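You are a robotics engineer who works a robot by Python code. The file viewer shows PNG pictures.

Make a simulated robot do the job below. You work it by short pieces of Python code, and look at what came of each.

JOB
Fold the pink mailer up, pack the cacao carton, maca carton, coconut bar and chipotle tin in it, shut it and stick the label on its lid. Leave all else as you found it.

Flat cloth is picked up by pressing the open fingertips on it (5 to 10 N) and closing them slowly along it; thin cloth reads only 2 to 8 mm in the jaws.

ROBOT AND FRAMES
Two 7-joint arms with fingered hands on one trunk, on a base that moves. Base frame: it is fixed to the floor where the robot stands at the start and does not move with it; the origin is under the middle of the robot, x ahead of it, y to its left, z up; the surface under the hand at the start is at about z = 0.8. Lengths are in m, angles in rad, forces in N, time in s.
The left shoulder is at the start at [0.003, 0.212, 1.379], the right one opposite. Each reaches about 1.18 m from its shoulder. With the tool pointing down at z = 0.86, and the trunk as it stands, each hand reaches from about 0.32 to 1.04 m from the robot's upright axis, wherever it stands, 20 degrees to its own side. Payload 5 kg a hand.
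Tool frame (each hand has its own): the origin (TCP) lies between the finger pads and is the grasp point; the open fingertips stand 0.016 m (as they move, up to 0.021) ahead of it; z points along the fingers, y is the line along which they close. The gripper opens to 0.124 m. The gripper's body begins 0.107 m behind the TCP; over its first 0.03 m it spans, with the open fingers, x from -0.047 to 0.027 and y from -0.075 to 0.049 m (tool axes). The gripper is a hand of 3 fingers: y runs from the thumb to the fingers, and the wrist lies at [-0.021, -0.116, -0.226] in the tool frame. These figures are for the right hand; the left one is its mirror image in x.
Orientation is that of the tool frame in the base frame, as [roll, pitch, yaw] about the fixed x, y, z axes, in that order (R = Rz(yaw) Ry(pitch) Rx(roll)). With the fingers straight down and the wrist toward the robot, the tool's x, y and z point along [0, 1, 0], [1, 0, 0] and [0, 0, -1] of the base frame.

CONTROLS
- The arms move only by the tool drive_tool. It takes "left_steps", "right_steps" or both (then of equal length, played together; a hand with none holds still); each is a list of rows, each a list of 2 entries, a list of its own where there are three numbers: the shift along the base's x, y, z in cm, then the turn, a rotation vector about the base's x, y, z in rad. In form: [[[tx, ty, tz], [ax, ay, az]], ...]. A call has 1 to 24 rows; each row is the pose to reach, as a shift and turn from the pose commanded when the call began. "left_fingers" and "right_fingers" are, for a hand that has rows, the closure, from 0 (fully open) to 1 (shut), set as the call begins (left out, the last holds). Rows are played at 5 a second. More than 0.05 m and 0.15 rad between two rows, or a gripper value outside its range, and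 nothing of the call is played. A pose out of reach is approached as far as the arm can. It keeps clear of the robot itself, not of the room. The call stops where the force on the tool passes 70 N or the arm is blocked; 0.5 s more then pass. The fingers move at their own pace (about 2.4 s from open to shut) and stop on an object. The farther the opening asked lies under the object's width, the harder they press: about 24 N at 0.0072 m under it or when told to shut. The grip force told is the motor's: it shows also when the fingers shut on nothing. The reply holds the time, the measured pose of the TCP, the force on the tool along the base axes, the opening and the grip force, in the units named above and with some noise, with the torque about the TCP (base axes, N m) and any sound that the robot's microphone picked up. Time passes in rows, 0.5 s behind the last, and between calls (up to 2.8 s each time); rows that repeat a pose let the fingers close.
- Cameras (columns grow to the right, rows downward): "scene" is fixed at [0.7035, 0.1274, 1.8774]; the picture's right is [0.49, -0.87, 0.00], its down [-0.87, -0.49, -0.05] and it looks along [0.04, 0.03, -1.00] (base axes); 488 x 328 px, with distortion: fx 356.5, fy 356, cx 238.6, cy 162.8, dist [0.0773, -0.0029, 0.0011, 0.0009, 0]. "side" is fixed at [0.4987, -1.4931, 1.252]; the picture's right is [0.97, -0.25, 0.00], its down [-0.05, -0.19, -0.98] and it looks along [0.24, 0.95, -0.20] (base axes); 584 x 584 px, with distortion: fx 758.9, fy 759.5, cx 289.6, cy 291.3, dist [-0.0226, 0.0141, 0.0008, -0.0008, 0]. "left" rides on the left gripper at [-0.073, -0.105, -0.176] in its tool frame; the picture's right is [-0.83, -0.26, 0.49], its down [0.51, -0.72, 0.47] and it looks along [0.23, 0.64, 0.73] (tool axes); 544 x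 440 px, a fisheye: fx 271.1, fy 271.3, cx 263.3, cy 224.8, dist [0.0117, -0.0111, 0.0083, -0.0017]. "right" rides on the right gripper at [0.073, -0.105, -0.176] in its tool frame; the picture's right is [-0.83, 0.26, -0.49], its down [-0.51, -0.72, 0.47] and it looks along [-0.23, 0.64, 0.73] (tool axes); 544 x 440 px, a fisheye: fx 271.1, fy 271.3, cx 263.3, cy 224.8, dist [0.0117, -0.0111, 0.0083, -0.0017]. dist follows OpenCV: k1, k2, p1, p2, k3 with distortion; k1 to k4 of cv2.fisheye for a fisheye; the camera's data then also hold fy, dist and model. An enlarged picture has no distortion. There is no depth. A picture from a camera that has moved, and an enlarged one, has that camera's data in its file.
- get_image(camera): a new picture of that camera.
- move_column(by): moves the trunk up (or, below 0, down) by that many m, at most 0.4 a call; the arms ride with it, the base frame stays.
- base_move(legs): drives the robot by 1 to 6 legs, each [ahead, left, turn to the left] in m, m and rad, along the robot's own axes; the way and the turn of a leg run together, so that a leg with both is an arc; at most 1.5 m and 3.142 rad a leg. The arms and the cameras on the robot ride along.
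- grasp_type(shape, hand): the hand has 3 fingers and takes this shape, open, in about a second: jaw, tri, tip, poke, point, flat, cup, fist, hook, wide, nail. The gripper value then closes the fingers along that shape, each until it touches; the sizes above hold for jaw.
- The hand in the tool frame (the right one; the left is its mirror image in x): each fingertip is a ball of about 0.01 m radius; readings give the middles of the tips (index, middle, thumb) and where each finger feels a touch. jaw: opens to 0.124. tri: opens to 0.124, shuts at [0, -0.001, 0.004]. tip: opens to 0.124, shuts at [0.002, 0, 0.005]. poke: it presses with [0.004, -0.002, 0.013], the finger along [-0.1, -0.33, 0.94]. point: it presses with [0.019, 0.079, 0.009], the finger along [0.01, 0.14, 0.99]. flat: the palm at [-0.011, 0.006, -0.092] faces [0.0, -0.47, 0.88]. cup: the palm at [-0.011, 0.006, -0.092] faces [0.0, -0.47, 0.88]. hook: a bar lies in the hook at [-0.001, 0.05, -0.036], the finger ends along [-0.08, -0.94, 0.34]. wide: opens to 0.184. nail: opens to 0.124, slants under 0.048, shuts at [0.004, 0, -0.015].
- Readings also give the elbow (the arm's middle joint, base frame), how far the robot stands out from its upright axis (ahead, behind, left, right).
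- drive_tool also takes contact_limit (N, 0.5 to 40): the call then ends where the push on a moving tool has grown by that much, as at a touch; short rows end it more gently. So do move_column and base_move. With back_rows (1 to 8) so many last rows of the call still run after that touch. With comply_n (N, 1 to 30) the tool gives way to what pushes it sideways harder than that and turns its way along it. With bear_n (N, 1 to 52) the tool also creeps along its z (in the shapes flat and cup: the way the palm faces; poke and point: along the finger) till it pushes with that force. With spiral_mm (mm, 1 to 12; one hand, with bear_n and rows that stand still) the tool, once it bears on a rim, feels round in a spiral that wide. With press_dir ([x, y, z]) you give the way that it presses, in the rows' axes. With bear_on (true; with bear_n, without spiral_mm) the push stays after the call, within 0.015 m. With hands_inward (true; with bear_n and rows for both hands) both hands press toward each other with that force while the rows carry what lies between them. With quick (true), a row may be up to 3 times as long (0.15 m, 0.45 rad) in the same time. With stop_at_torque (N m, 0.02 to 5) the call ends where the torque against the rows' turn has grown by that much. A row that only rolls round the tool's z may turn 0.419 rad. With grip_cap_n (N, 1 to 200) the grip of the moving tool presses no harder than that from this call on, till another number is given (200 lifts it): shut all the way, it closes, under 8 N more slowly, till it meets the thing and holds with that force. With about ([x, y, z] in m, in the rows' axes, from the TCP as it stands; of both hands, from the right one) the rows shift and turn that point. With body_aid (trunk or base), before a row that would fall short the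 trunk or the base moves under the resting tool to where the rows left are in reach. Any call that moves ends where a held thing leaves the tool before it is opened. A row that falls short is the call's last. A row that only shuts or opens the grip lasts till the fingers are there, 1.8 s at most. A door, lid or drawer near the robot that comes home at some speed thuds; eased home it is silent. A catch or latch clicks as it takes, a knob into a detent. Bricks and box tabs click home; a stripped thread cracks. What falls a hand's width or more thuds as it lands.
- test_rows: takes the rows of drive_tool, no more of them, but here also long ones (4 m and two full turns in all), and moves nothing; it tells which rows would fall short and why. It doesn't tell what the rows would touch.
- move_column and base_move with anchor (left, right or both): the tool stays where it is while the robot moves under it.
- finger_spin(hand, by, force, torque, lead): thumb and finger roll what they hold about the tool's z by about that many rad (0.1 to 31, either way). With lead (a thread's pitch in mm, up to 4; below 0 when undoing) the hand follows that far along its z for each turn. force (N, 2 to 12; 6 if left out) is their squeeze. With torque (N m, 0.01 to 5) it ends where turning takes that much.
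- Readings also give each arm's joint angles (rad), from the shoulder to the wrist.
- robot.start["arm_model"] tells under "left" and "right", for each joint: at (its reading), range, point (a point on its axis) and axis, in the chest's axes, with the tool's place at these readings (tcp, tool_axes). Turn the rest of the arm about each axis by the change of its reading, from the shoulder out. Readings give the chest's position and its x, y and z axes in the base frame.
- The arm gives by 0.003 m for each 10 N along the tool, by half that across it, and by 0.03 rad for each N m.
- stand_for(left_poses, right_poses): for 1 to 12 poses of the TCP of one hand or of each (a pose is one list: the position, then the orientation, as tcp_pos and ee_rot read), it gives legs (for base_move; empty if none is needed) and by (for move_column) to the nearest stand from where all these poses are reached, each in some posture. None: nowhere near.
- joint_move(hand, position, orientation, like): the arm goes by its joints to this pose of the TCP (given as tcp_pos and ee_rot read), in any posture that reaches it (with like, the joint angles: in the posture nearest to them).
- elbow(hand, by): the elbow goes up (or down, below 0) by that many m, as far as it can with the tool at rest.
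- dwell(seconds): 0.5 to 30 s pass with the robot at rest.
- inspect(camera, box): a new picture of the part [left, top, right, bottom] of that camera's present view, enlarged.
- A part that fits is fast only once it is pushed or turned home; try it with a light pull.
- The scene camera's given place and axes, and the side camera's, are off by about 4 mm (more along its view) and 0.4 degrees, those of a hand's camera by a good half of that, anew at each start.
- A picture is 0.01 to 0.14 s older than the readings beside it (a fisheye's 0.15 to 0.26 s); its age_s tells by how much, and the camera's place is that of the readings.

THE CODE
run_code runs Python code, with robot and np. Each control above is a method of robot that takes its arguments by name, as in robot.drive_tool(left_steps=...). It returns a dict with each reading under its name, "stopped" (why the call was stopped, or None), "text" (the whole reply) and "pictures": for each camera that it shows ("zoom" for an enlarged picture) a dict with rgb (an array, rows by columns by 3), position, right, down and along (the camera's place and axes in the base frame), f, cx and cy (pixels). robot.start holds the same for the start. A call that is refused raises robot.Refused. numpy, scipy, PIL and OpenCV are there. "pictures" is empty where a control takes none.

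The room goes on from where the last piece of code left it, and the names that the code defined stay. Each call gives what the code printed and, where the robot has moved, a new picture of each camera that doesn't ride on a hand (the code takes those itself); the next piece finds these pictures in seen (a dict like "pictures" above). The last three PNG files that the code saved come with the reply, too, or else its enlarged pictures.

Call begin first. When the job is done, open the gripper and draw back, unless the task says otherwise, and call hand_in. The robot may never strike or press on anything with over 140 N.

Request:
begin()

```text
The code runs in /workdir/runs/start0.
time_s: 0.0
left_tcp_pos: [0.54, 0.4834, 0.9483]
left_ee_rot: [3.141, 0.001, 1.57]
left_wrist_force: [0.1, 0.7, -0.1]
left_wrist_torque: [-0.03, 0.03, 0.0]
left_grip_width: 0.1238
left_grasp_force: 0.1
left_shape: jaw
left_fingertips: [[-0.0085, 0.0718, 0.0034], [0.0161, 0.0713, 0.0046], [-0.0002, -0.0713, 0.0012]]
left_joint angles: [0.309, 0.145, 0.588, 2.012, 0.361, -1.686, -0.454]
left_elbow: [0.1225, 0.2984, 0.9245]
right_tcp_pos: [0.7445, -0.0388, 1.0197]
right_ee_rot: [-3.141, 0.0, 1.571]
right_wrist_force: [0.8, 0.8, 1.7]
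right_wrist_torque: [0.0, 0.04, -0.03]
right_grip_width: 0.1238
right_grasp_force: 0.1
right_shape: jaw
right_fingertips: [[0.0093, 0.0708, 0.0044], [-0.0157, 0.0722, 0.0056], [0.0002, -0.0718, 0.0019]]
right_joint angles: [0.85, 0.295, -0.667, 1.712, 0.284, -1.597, 0.677]
right_elbow: [0.3354, -0.3315, 1.0524]
trunk travel left (down, up): [-0.563, 0.0]
robot x, y, heading: [0.001, -0.0027, 0.001]
stands out: [0.84, 0.26, 0.561, 0.418]
chest position: [-0.0172, 0.0005, 1.3811]
chest axes: [[0.9931, 0.0, -0.1172], [0.0, 1.0, 0.0], [0.1172, 0.0, 0.9931]]
at 0 s; pictures: scene, side
```

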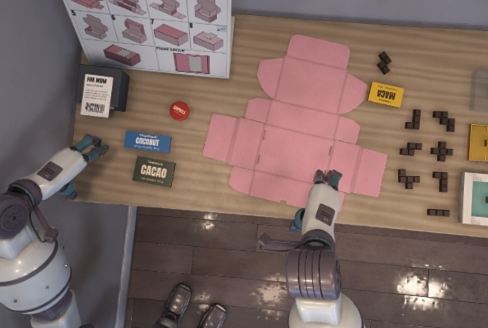

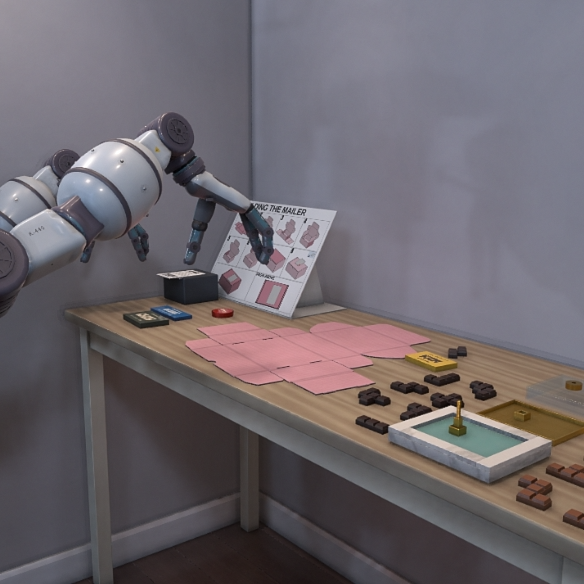

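```python
from PIL import Image
import cv2
print(robot.start.keys())
def save(p,name,scale=1):
    im=Image.fromarray(np.asarray(p['rgb']).astype(np.uint8))
    if scale!=1: im=im.resize((int(im.width*scale),int(im.height*scale)),Image.LANCZOS)
    im.save(name)
r=robot.inspect(camera='side',box=[200,190,350,330]); print(r['text']); save(r['pictures']['zoom'],'a.png')
r=robot.inspect(camera='scene',box=[190,20,410,220]); save(r['pictures']['zoom'],'b.png')
print({k:(v if k!='rgb' else v.shape) for k,v in r['pictures']['zoom'].items()})
r=robot.inspect(camera='scene',box=[60,0,250,200]); save(r['pictures']['zoom'],'c.png')
```

```text
dict_keys(['stopped', 'text', 'time_s', 'left_tcp_pos', 'left_ee_rot', 'left_wrist_force', 'left_wrist_torque', 'left_grip_width', 'left_grasp_force', 'left_shape', 'left_fingertips', 'left_joint angles', 'left_elbow', 'right_tcp_pos', 'right_ee_rot', 'right_wrist_force', 'right_wrist_torque', 'right_grip_width', 'right_grasp_force', 'right_shape', 'right_fingertips', 'right_joint angles', 'right_elbow', 'trunk travel left (down, up)', 'robot x, y, heading', 'stands out', 'chest position', 'chest axes', 'pictures', 'arm_model'])
3.89 times; it has an f, cx and cy of its own
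{'position': array([0.7035, 0.1274, 1.8774]), 'right': array([ 0.4913, -0.871 ,  0.    ]), 'down': array([-0.8698, -0.4907, -0.0511]), 'along': array([ 0.0445,  0.0251, -0.9987]), 'f': 588.4, 'cx': 145.2, 'cy': 233.1, 'age_s': 0.1, 'rgb': (327, 488, 3)}
at 0 s; pictures: a.png, b.png, c.png
```

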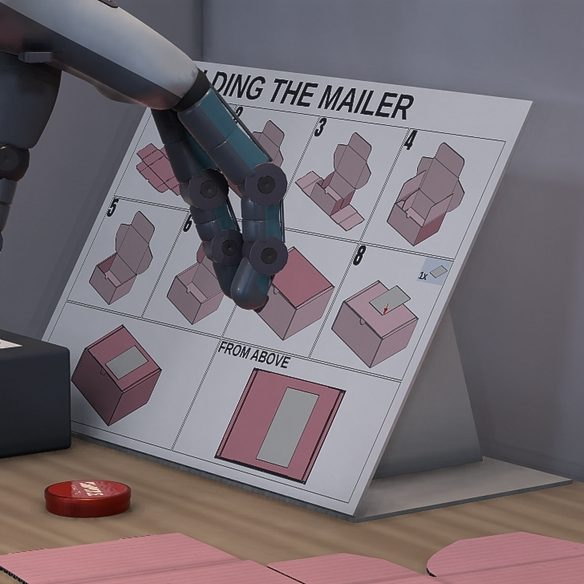

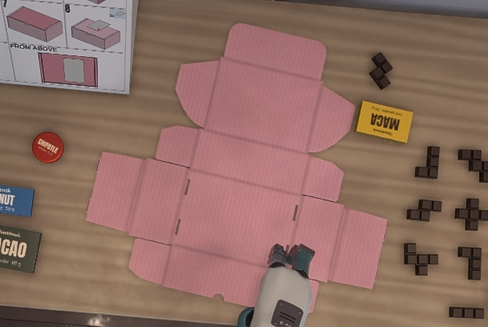

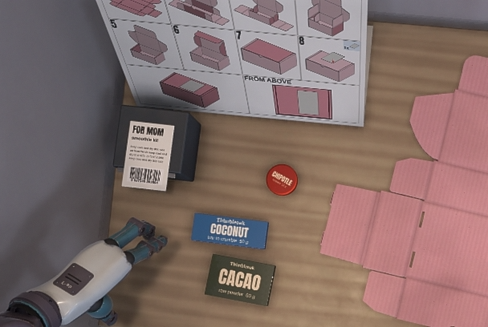

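```python
from scipy.spatial.transform import Rotation as Rot
np.set_printoptions(precision=4,suppress=True,linewidth=160)
for h in ['left','right']:
    r=robot.get_image(camera=h); p=r['pictures'][h]; save(p,h+'.png',1.6)
    print({k:(v if k!='rgb' else v.shape) for k,v in p.items()})
print({k:(v if k!='rgb' else v.shape) for k,v in robot.start['pictures']['scene'].items()})
print(robot.start['arm_model'])
```

```text
{'position': array([0.4369, 0.4117, 1.1225]), 'right': array([-0.2631, -0.8304, -0.4911]), 'down': array([-0.7205,  0.5076, -0.4724]), 'along': array([ 0.6416,  0.2296, -0.7318]), 'f': 271.1, 'cx': 263.3, 'cy': 224.8, 'fy': 271.3, 'dist': array([ 0.0117, -0.0111,  0.0083, -0.0017]), 'model': 'fisheye', 'age_s': 0.215, 'rgb': (440, 544, 3)}
{'position': array([0.6403, 0.0353, 1.1961]), 'right': array([ 0.2626, -0.8296,  0.4928]), 'down': array([-0.7218, -0.5078, -0.4702]), 'along': array([ 0.6403, -0.2321, -0.7321]), 'f': 271.1, 'cx': 263.3, 'cy': 224.8, 'fy': 271.3, 'dist': array([ 0.0117, -0.0111,  0.0083, -0.0017]), 'model': 'fisheye', 'age_s': 0.202, 'rgb': (440, 544, 3)}
{'position': array([0.7035, 0.1274, 1.8774]), 'right': array([ 0.4913, -0.871 ,  0.    ]), 'down': array([-0.8698, -0.4907, -0.0511]), 'along': array([ 0.0445,  0.0251, -0.9987]), 'f': 356.5, 'cx': 238.6, 'cy': 162.8, 'fy': 356.0, 'dist': array([ 0.0773, -0.0029,  0.0011,  0.0009,  0.    ]), 'model': 'radial', 'age_s': 0.1, 'rgb': (328, 488, 3)}
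{'left': {'at': [0.30927, 0.14434, 0.5887, 2.01167, 0.36146, -1.68634, -0.45379], 'range': [[-1.15192, 2.96706], [-0.40143, 2.56563], [-2.56563, 2.56563], [0.03491, 2.51327], [-2.86234, 2.86234], [-2.00713, 2.00713], [-3.00197, 3.00197]], 'point': [[0.02, 0.1279, 0.0], [0.02, 0.2117, 0.0], [0.0632, 0.2324, -0.1353], [0.1916, 0.3002, -0.4392], [0.2932, 0.3749, -0.3658], [0.4632, 0.5057, -0.1557], [0.5012, 0.5056, -0.1954]], 'axis': [[0.0, -1.0, 0.0], [0.9526, 0.0, 0.3043], [-0.3012, -0.1438, 0.9427], [0.5653, -0.8231, 0.0551], [-0.5661, -0.4356, -0.6999], [0.3165, -0.8988, 0.3034], [-0.6909, 0.0008, 0.723]], 'slides': [False, False, False, False, False, False, False], 'tcp': [0.6044, 0.4841, -0.3661], 'tool_axes': [[0.0005, 1.0, -0.0006], [0.9932, -0.0005, 0.1166], [0.1166, -0.0006, -0.9932]]}, 'right': {'at': [0.85067, 0.29444, -0.66619, 1.71217, 0.28501, -1.59663, 0.67736], 'range': [[-1.15192, 2.96706], [-0.40143, 2.56563], [-2.56563, 2.56563], [0.03491, 2.51327], [-2.86234, 2.86234], [-2.00713, 2.00713], [-3.00197, 3.00197]], 'point': [[0.02, -0.128, 0.0], [0.02, -0.2117, 0.0], [0.1232, -0.2534, -0.0906], [0.3876, -0.3293, -0.285], [0.4935, -0.2482, -0.2263], [0.6573, -0.0601, -0.0591], [0.6953, -0.0601, -0.0988]], 'axis': [[0.0, -1.0, 0.0], [-0.6595, 0.0, -0.7517], [0.7193, -0.2902, -0.6311], [0.236, -0.7524, 0.615], [0.5454, 0.6263, 0.557], [0.4527, -0.7794, 0.4332], [0.6911, -0.0003, -0.7227]], 'slides': [False, False, False, False, False, False, False], 'tcp': [0.7987, -0.0388, -0.2695], 'tool_axes': [[0.0004, 1.0, 0.0], [0.9931, -0.0004, 0.117], [0.117, -0.0001, -0.9931]]}}
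at 0 s; pictures: left.png, right.png
```

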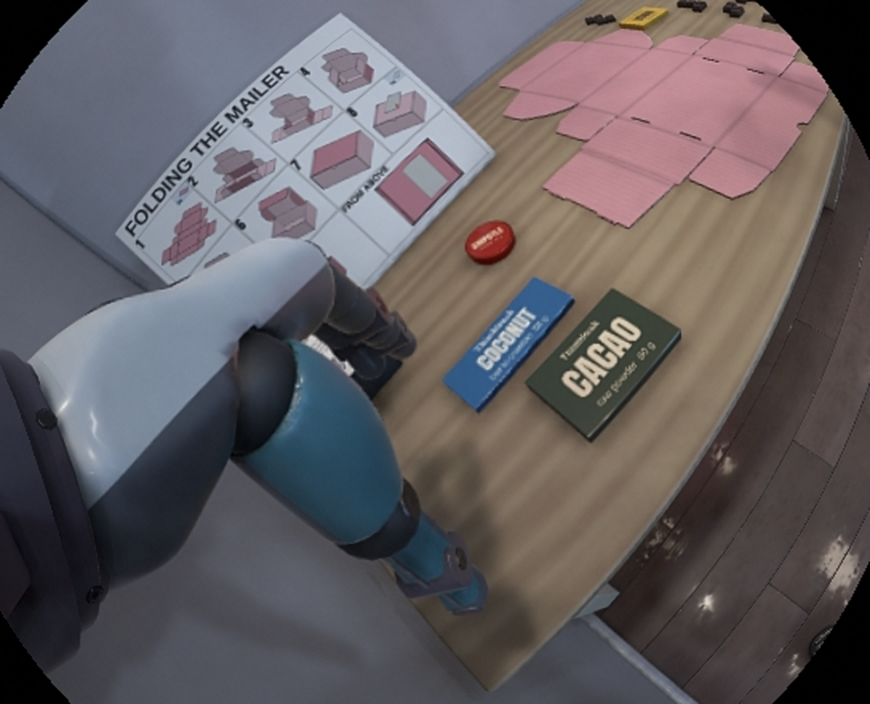

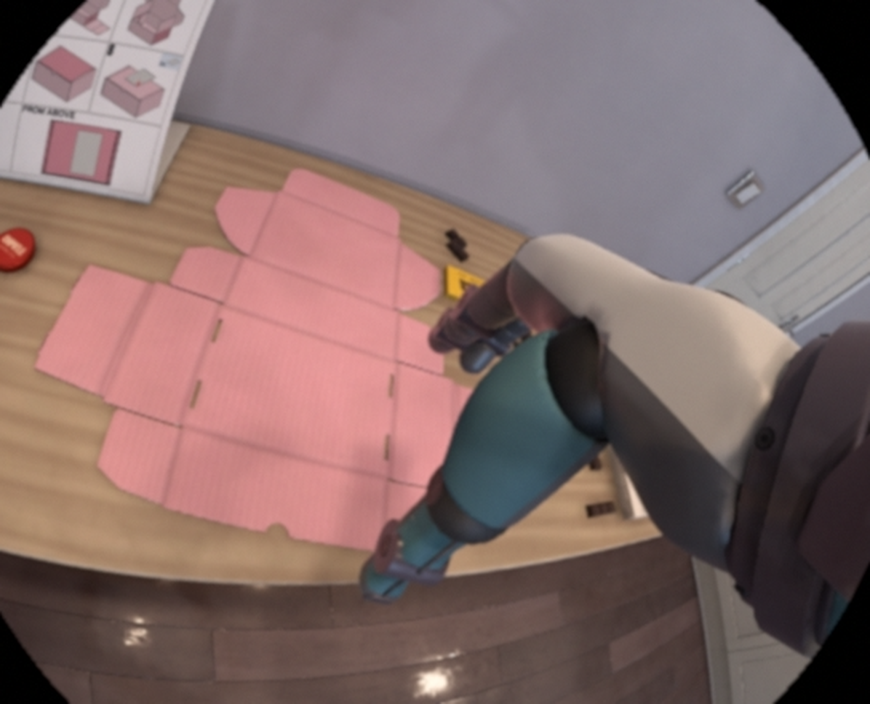

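```python
r=robot.inspect(camera='left',box=[70,80,190,190]); save(r['pictures']['zoom'],'a.png',1.6)
r=robot.inspect(camera='left',box=[150,10,270,110]); save(r['pictures']['zoom'],'b.png',1.6)
r=robot.inspect(camera='left',box=[180,50,310,160]); save(r['pictures']['zoom'],'c.png',1.6)
```

```text
at 0 s; pictures: a.png, b.png, c.png
```

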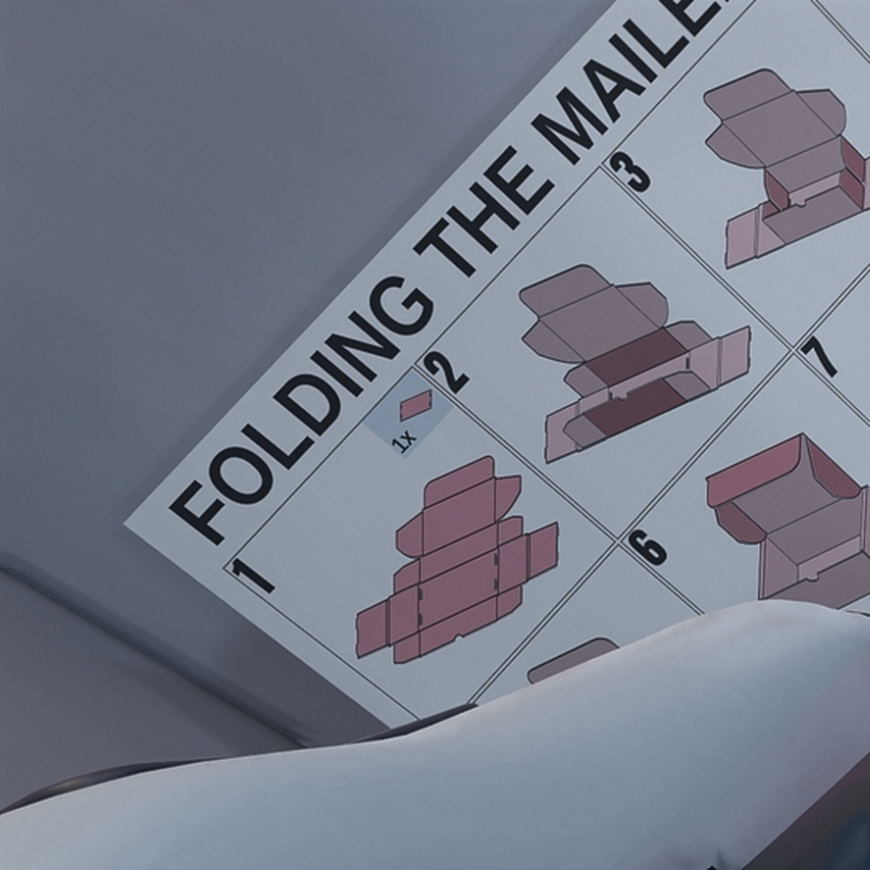

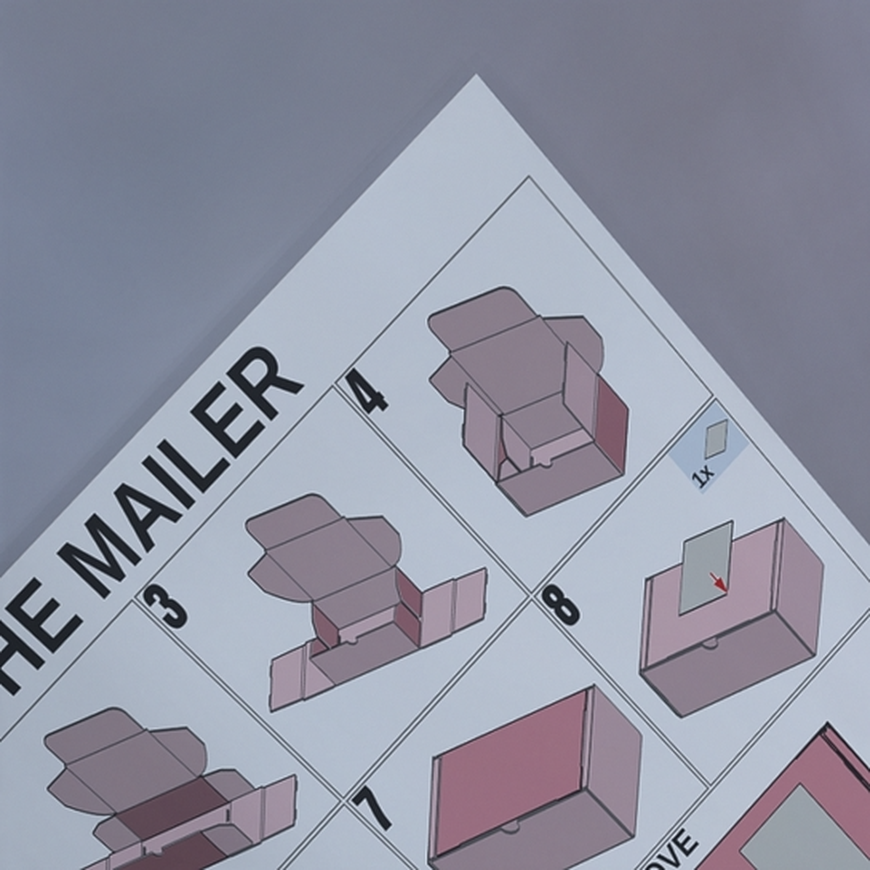

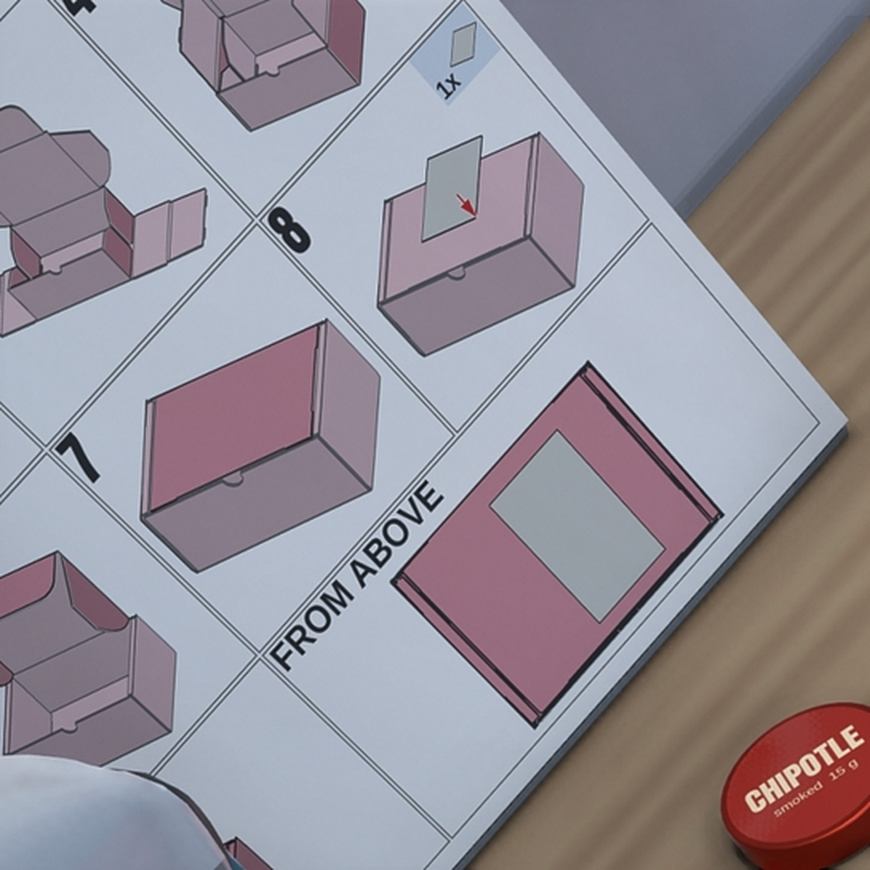

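```python
r=robot.inspect(camera='side',box=[175,305,315,400]); save(r['pictures']['zoom'],'a.png',1.8)
r=robot.inspect(camera='side',box=[295,305,465,400]); save(r['pictures']['zoom'],'b.png',1.8)
r=robot.inspect(camera='side',box=[115,255,245,340]); save(r['pictures']['zoom'],'c.png',1.8)
```

```text
at 0 s; pictures: a.png, b.png, c.png
```

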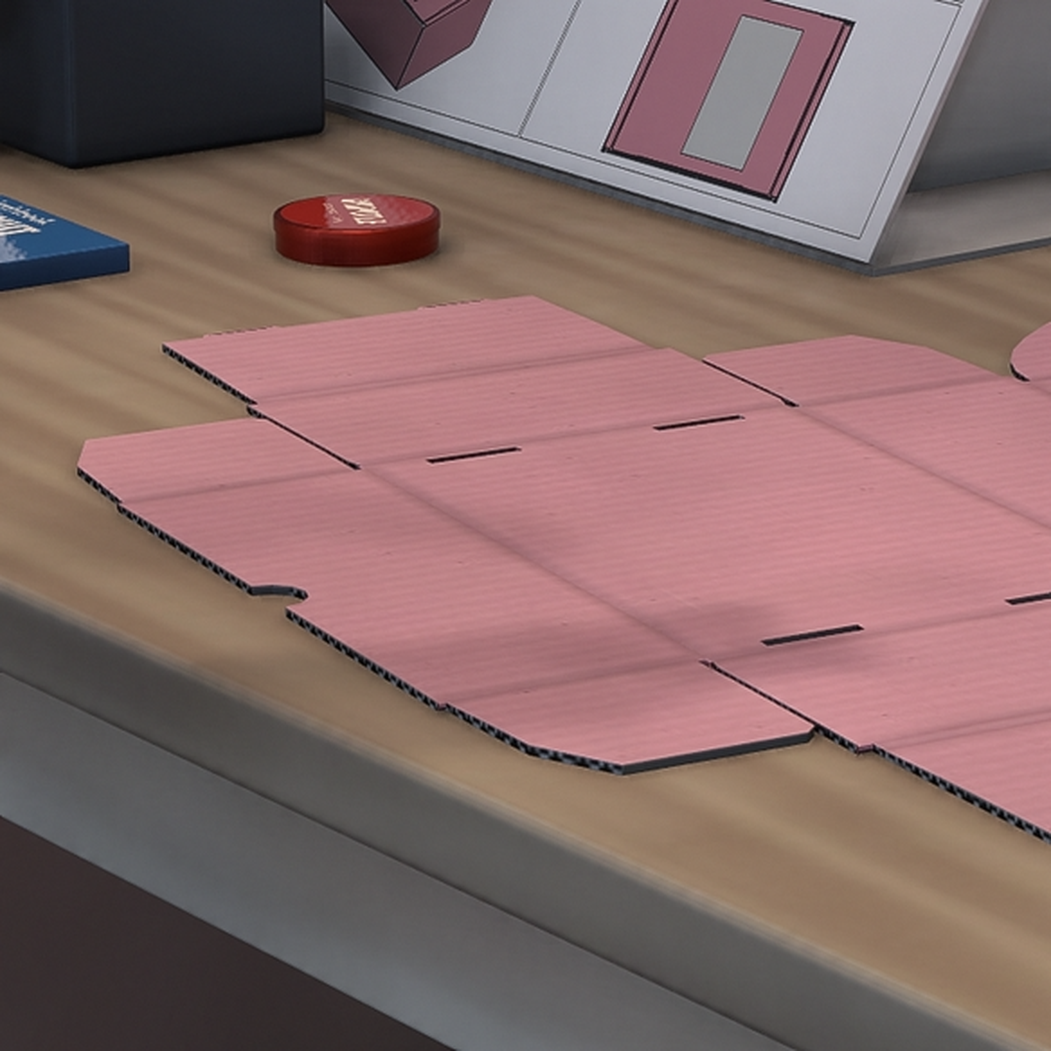

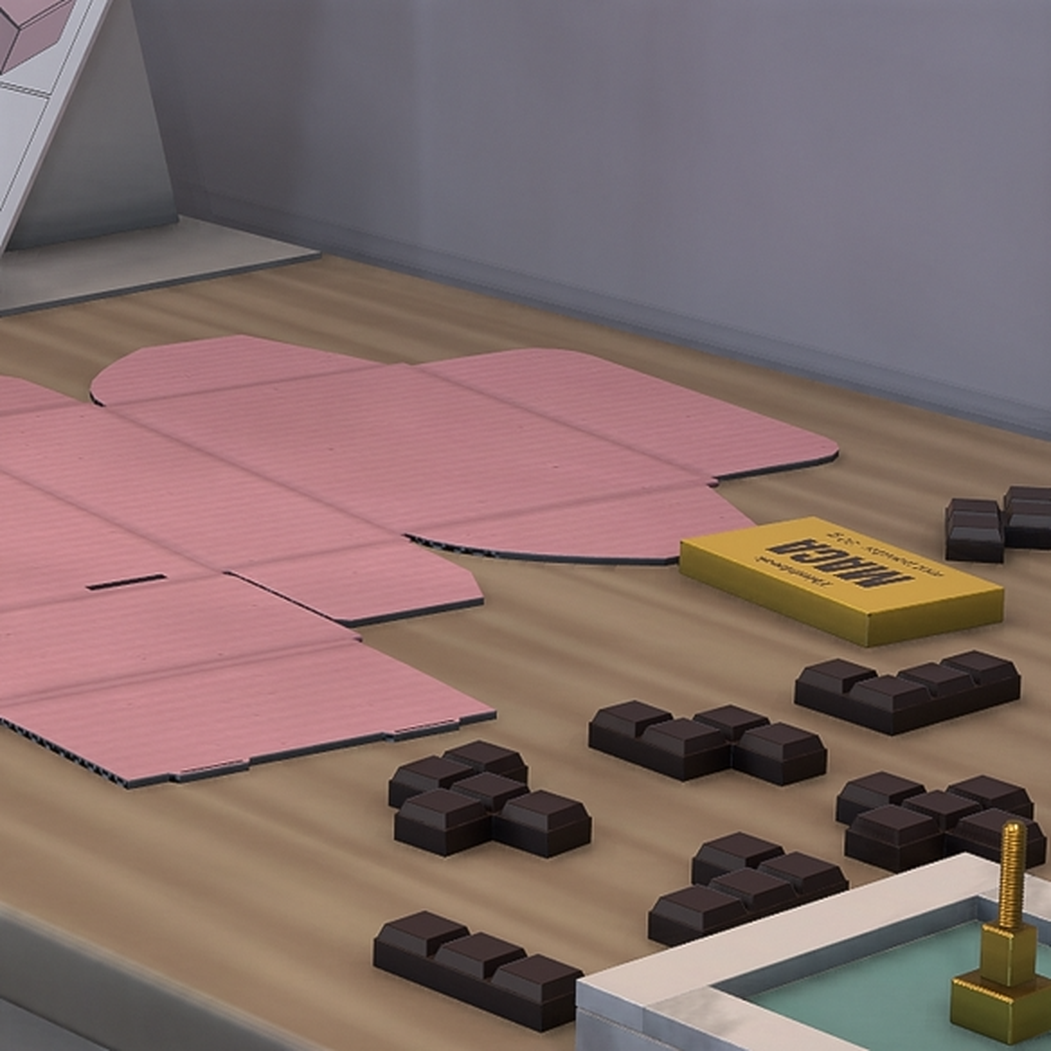

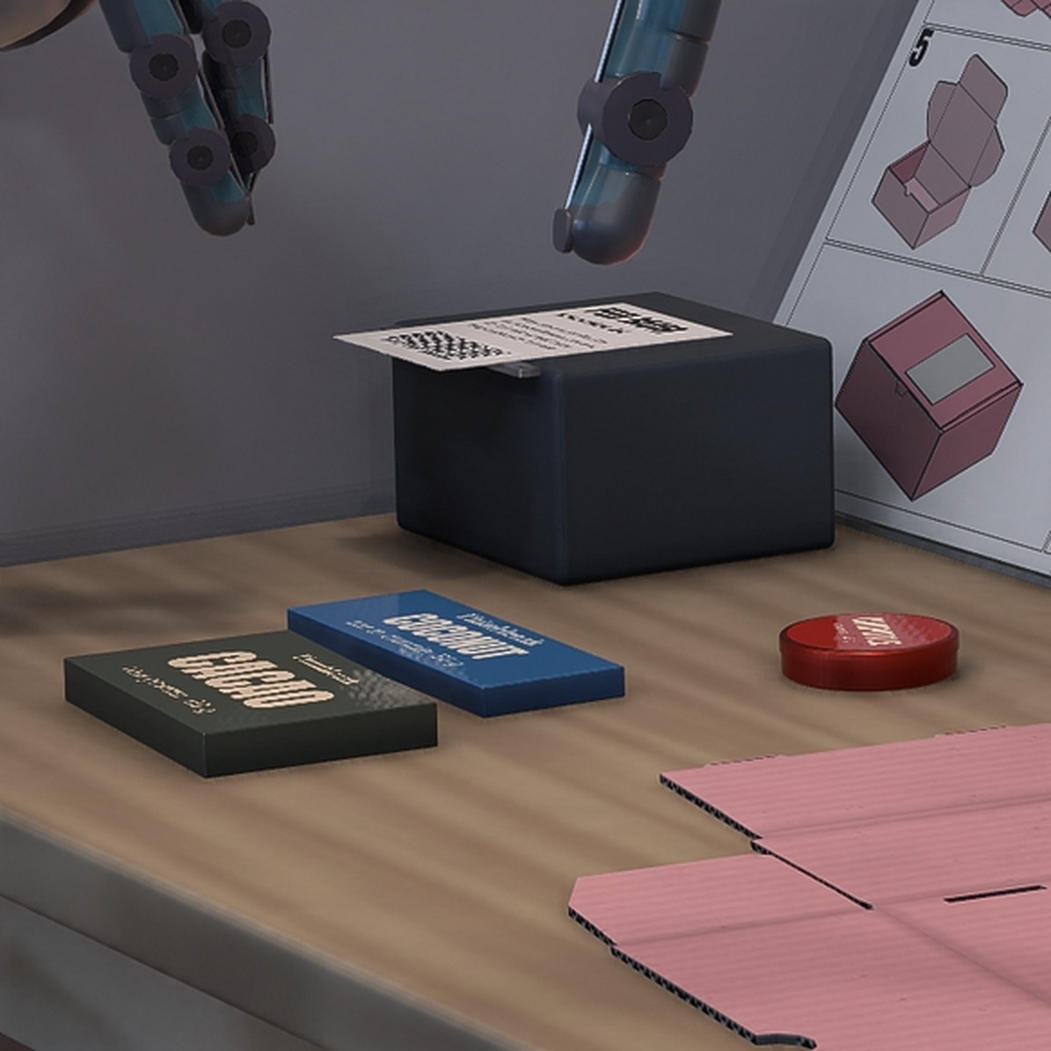

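```python
import numpy as np, cv2
from PIL import Image, ImageDraw
def cam_axes(p): return np.array([p['right'],p['down'],p['along']],float)
def project(p,P):
    P=np.atleast_2d(np.asarray(P,float)); Q=(P-p['position'])@cam_axes(p).T
    x=Q[:,0]/Q[:,2]; y=Q[:,1]/Q[:,2]; fy=p.get('fy',p['f']); m=p.get('model')
    if m=='fisheye':
        r=np.hypot(Q[:,0],Q[:,1]); th=np.arctan2(r,Q[:,2]); k=p['dist']
        td=th*(1+k[0]*th**2+k[1]*th**4+k[2]*th**6+k[3]*th**8)
        x=Q[:,0]/np.maximum(r,1e-9)*td; y=Q[:,1]/np.maximum(r,1e-9)*td
    elif m=='radial':
        k=p['dist']; r2=x*x+y*y; c=1+k[0]*r2+k[1]*r2**2+k[4]*r2**3
        x,y=x*c+2*k[2]*x*y+k[3]*(r2+2*x*x), y*c+k[2]*(r2+2*y*y)+2*k[3]*x*y
    return np.stack([p['f']*x+p['cx'],fy*y+p['cy']],1)
def ray(p,u,v):
    fy=p.get('fy',p['f']); x=(u-p['cx'])/p['f']; y=(v-p['cy'])/fy; m=p.get('model')
    if m=='fisheye':
        td=np.hypot(x,y); th=td; k=p['dist']
        for i in range(20): th=td/(1+k[0]*th**2+k[1]*th**4+k[2]*th**6+k[3]*th**8)
        d=np.array([x/td*np.sin(th),y/td*np.sin(th),np.cos(th)])
    elif m=='radial':
        q=cv2.undistortPoints(np.array([[[x,y]]],float),np.eye(3),np.array(p['dist'],float))[0,0]; d=np.array([q[0],q[1],1])
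    else: d=np.array([x,y,1.])
    d=d@cam_axes(p); return d/np.linalg.norm(d)
def onz(p,u,v,z):
    d=ray(p,u,v); return p['position']+d*(z-p['position'][2])/d[2]
def tri(obs):
    A=np.zeros((3,3)); b=np.zeros(3)
    for p,u,v in obs:
        d=ray(p,u,v); M=np.eye(3)-np.outer(d,d); A+=M; b+=M@p['position']
    X=np.linalg.solve(A,b)
    return X,[np.linalg.norm(np.cross(X-p['position'],ray(p,u,v))) for p,u,v in obs]
S0=robot.start['pictures']['scene']; D0=robot.start['pictures']['side']
for n,(u,v) in dict(edgeL=(100,202),edgeR=(480,231),backR=(480,30),backL=(240,15),base=(298,155),leftedge=(75,150)).items(): print(n,onz(S0,u,v,0.8))
r=robot.drive_tool(right_steps=[[[-3.5*i,-3*i,0.5*i],[0,0,0]] for i in range(1,8)])
print(r['text'])
```

```text
edgeL [0.4472 0.4563 0.8   ]
edgeR [ 0.9225 -0.5502  0.8   ]
backR [ 1.4457 -0.2732  0.8   ]
backL [1.1479 0.3734 0.8   ]
base [0.8603 0.0098 0.8   ]
leftedge [0.5449 0.5993 0.8   ]
time_s: 2.6
left_tcp_pos: [0.5402, 0.4836, 0.9481]
left_ee_rot: [3.141, 0.001, 1.57]
left_wrist_force: [-0.5, 1.0, 0.2]
left_wrist_torque: [0.02, 0.01, 0.01]
left_grip_width: 0.1238
left_grasp_force: 0.0
left_shape: jaw
left_fingertips: [[-0.0085, 0.0718, 0.0034], [0.0161, 0.0713, 0.0046], [-0.0002, -0.0713, 0.0012]]
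left_joint angles: [0.311, 0.145, 0.588, 2.012, 0.361, -1.686, -0.454]
left_elbow: [0.1225, 0.2984, 0.9245]
right_tcp_pos: [0.5011, -0.2501, 1.0553]
right_ee_rot: [-3.141, 0.0, 1.571]
right_wrist_force: [-0.4, 0.3, -0.4]
right_wrist_torque: [0.02, 0.03, 0.02]
right_grip_width: 0.1237
right_grasp_force: 0.0
right_shape: jaw
right_fingertips: [[0.0093, 0.0708, 0.0044], [-0.0157, 0.0722, 0.0056], [0.0002, -0.0718, 0.0019]]
right_joint angles: [0.365, 0.798, -0.262, 2.409, 0.571, -1.684, 0.717]
right_elbow: [0.1198, -0.5492, 1.0573]
right joints allow a turn about the tool's z of: [0.524, -4.189]
trunk travel left (down, up): [-0.563, 0.0]
robot x, y, heading: [0.001, -0.0027, 0.001]
stands out: [0.636, 0.26, 0.561, 0.641]
chest position: [-0.0167, 0.0007, 1.381]
chest axes: [[0.993, 0.0, -0.1183], [0.0, 1.0, -0.0001], [0.1183, 0.0001, 0.993]]
at 3 s; pictures: scene, side
```

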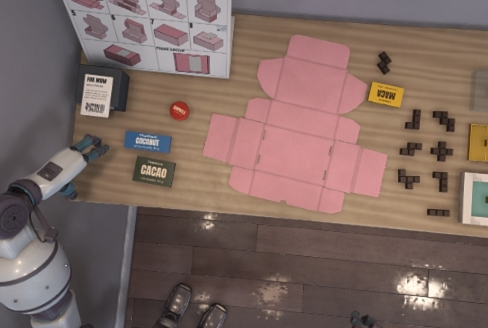

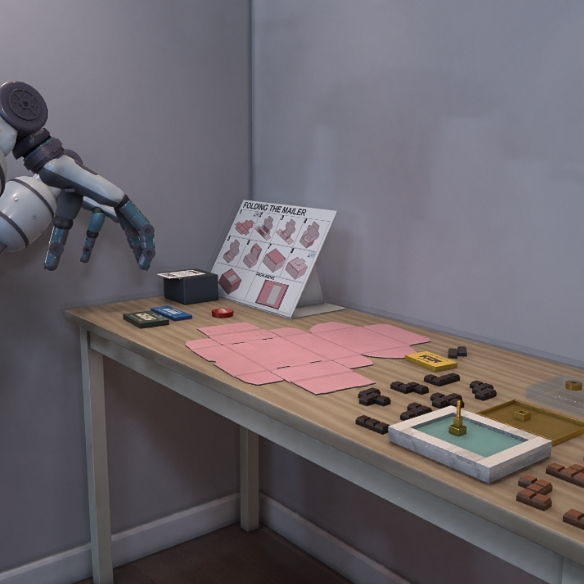

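```python
def Rz(a): return Rot.from_rotvec([0,0,a]).as_matrix()
class Frame:
    def __init__(s,o,a): s.o=np.array(o,float); s.a=a; s.R=Rz(a)
    def w(s,p): return np.asarray(p,float)@s.R.T+s.o
    def l(s,p): return (np.asarray(p,float)-s.o)@s.R
    def wv(s,v): return np.asarray(v,float)@s.R.T
    def lv(s,v): return np.asarray(v,float)@s.R
def zoom(cam,box):
    return robot.inspect(camera=cam,box=[int(b) for b in box])['pictures']['zoom']
def rect(ps,F,xr,yr,z,res=0.0005):
    xs=np.arange(xr[1],xr[0],-res); ys=np.arange(yr[1],yr[0],-res)
    X,Y=np.meshgrid(xs,ys,indexing='ij'); P=F.w(np.stack([X.ravel(),Y.ravel(),np.full(X.size,z)],1))
    out=np.zeros(X.shape+(3,)); W=np.zeros(X.shape)
    for p in ps:
        uv=project(p,P).astype(np.float32); H,Wd=p['rgb'].shape[:2]
        u=uv[:,0].reshape(X.shape); v=uv[:,1].reshape(X.shape)
        im=cv2.remap(np.asarray(p['rgb']).astype(np.uint8),u,v,cv2.INTER_CUBIC)
        w=np.clip(np.minimum(np.minimum(u,Wd-1-u),np.minimum(v,H-1-v)),0,20)
        out+=im*w[...,None]; W+=w
    return (out/np.maximum(W,1e-6)[...,None]).astype(np.uint8)
def grid(im,xr,yr,res,step=0.02,lines=False):
    I=Image.fromarray(im); d=ImageDraw.Draw(I)
    for x in np.arange(np.ceil(xr[0]/step)*step,xr[1],step):
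        r=(xr[1]-x)/res; d.line([0,r,8,r],fill=(255,255,0)); d.text((10,r-5),'%d'%round(x*1000),fill=(255,255,0))
        for y in np.arange(np.ceil(yr[0]/step)*step,yr[1],step):
            c=(yr[1]-y)/res; d.line([c-2,r,c+2,r],fill=(0,255,255)); d.line([c,r-2,c,r+2],fill=(0,255,255))
    for y in np.arange(np.ceil(yr[0]/step)*step,yr[1],step):
        c=(yr[1]-y)/res; d.line([c,0,c,8],fill=(255,255,0)); d.text((c-10,10),'%d'%round(y*1000),fill=(255,255,0))
    return I
ps=[]
for u in [190,260,330]:
    for v in [25,75,125,170]:
        ps.append(zoom('scene',[u,v,u+84,v+56]))
PS0=ps
M=Frame([0.8603,0.0098,0.8],np.radians(19.0))
xr=(-0.2,0.42); yr=(-0.32,0.32)
im=rect(ps,M,xr,yr,0.003); grid(im,xr,yr,0.0005).save('a.png')
```

```text
at 3 s; pictures: a.png
```

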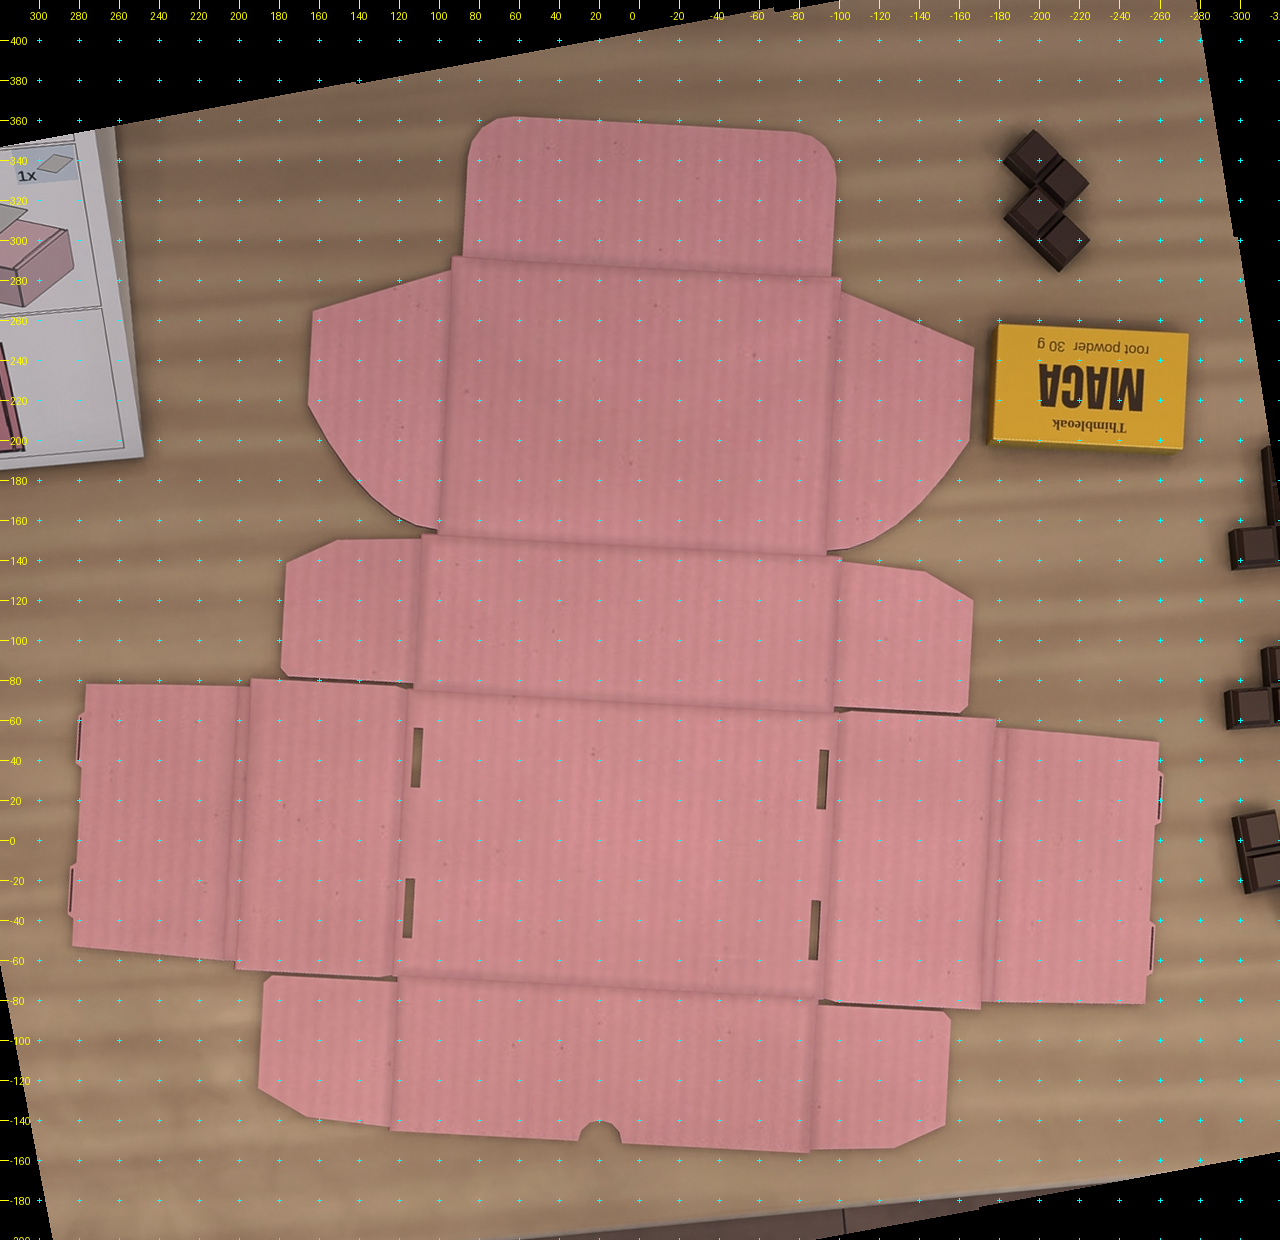

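```python
M=Frame(M.w([-0.00175,0.012,0]),np.radians(19.0-3.08)); print(M.o,M.a)
im=rect(PS0,M,xr,yr,0.003); grid(im,xr,yr,0.0005).save('a.png')
ps=[]
for u in [70,130]:
    for v in [55,100,145]:
        ps.append(zoom('scene',[u,v,u+84,v+56]))
PS1=ps
xr2=(-0.25,0.25); yr2=(0.25,0.75)
im=rect(PS1,M,xr2,yr2,0.015); grid(im,xr2,yr2,0.0005).save('b.png')
```

```text
[0.8547 0.0206 0.8   ] 0.27785641691749724
at 3 s; pictures: a.png, b.png
```

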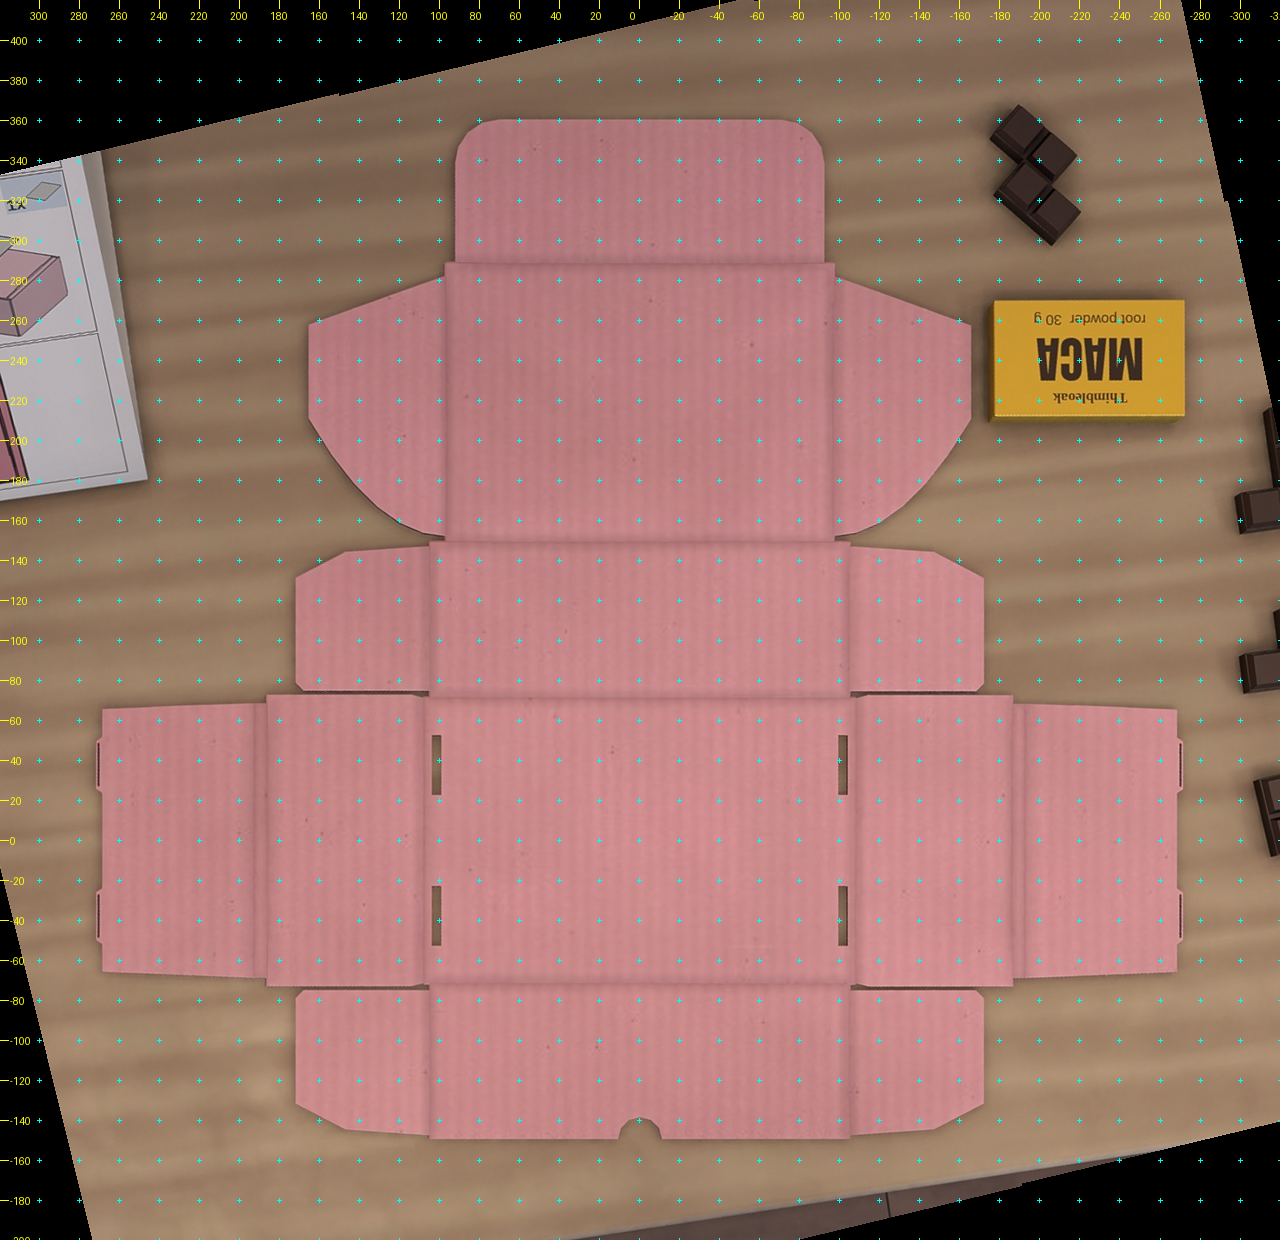

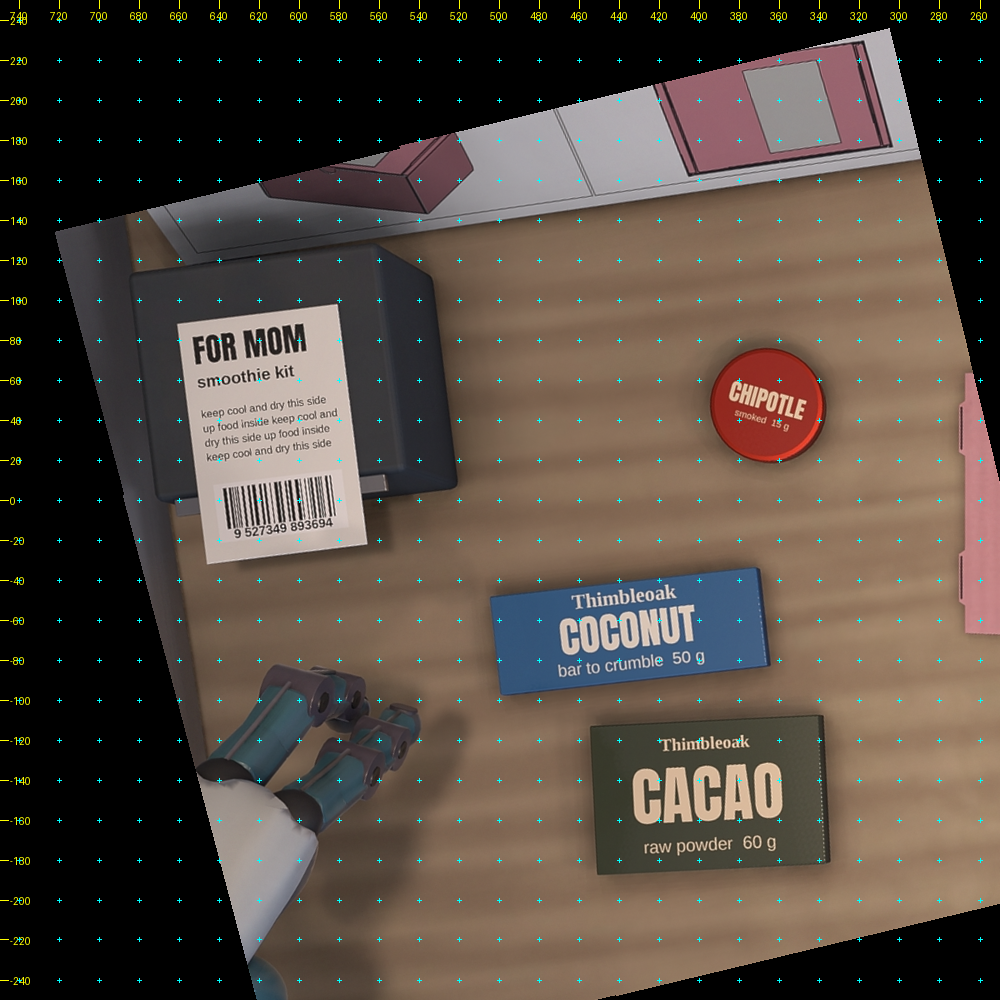

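```python
LAST={}
def upd(r):
    LAST.update({k:v for k,v in r.items() if k!='pictures'}); return r
r=upd(robot.drive_tool(left_steps=[[[-1*i,-3*i,2.5*i],[0,0,0]] for i in range(1,6)]))
print(r['stopped'],r['left_tcp_pos'],r['left_elbow'])
r=upd(robot.base_move(legs=[[0.10,-0.15,0],[0.14,0,0],[0,0,0.278]]))
print(r['text'])
```

```text
None [0.4915, 0.3343, 1.0715] [0.1195, 0.3482, 0.9384]
time_s: 8.2
left_tcp_pos: [0.6172, 0.3059, 1.0723]
left_ee_rot: [-3.14, 0.001, 1.852]
left_wrist_force: [-0.7, -0.4, -1.0]
left_wrist_torque: [-0.01, 0.01, 0.02]
left_grip_width: 0.1238
left_grasp_force: 0.1
left_shape: jaw
left_fingertips: [[-0.0085, 0.0718, 0.0034], [0.0157, 0.0718, 0.0047], [-0.0002, -0.0713, 0.0012]]
left_joint angles: [0.302, 0.274, 0.271, 2.386, 0.393, -1.96, 0.023]
left_elbow: [0.2552, 0.218, 0.9357]
right_tcp_pos: [0.787, -0.2523, 1.0547]
right_ee_rot: [-3.139, -0.001, 1.851]
right_wrist_force: [-0.6, -0.2, 0.0]
right_wrist_torque: [0.01, 0.04, 0.0]
right_grip_width: 0.1237
right_grasp_force: 0.1
right_shape: jaw
right_fingertips: [[0.0093, 0.0708, 0.0044], [-0.0157, 0.0722, 0.0056], [0.0002, -0.0718, 0.0019]]
right_joint angles: [0.365, 0.798, -0.264, 2.409, 0.569, -1.684, 0.717]
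right_elbow: [0.5031, -0.645, 1.0552]
trunk travel left (down, up): [-0.563, 0.0]
robot x, y, heading: [0.2388, -0.1524, 0.281]
stands out: [0.596, 0.26, 0.432, 0.642]
chest position: [0.222, -0.1557, 1.3808]
chest axes: [[0.9544, 0.2742, -0.1177], [-0.2761, 0.9611, 0.0005], [0.1133, 0.032, 0.993]]
at 8 s; pictures: scene, side
```

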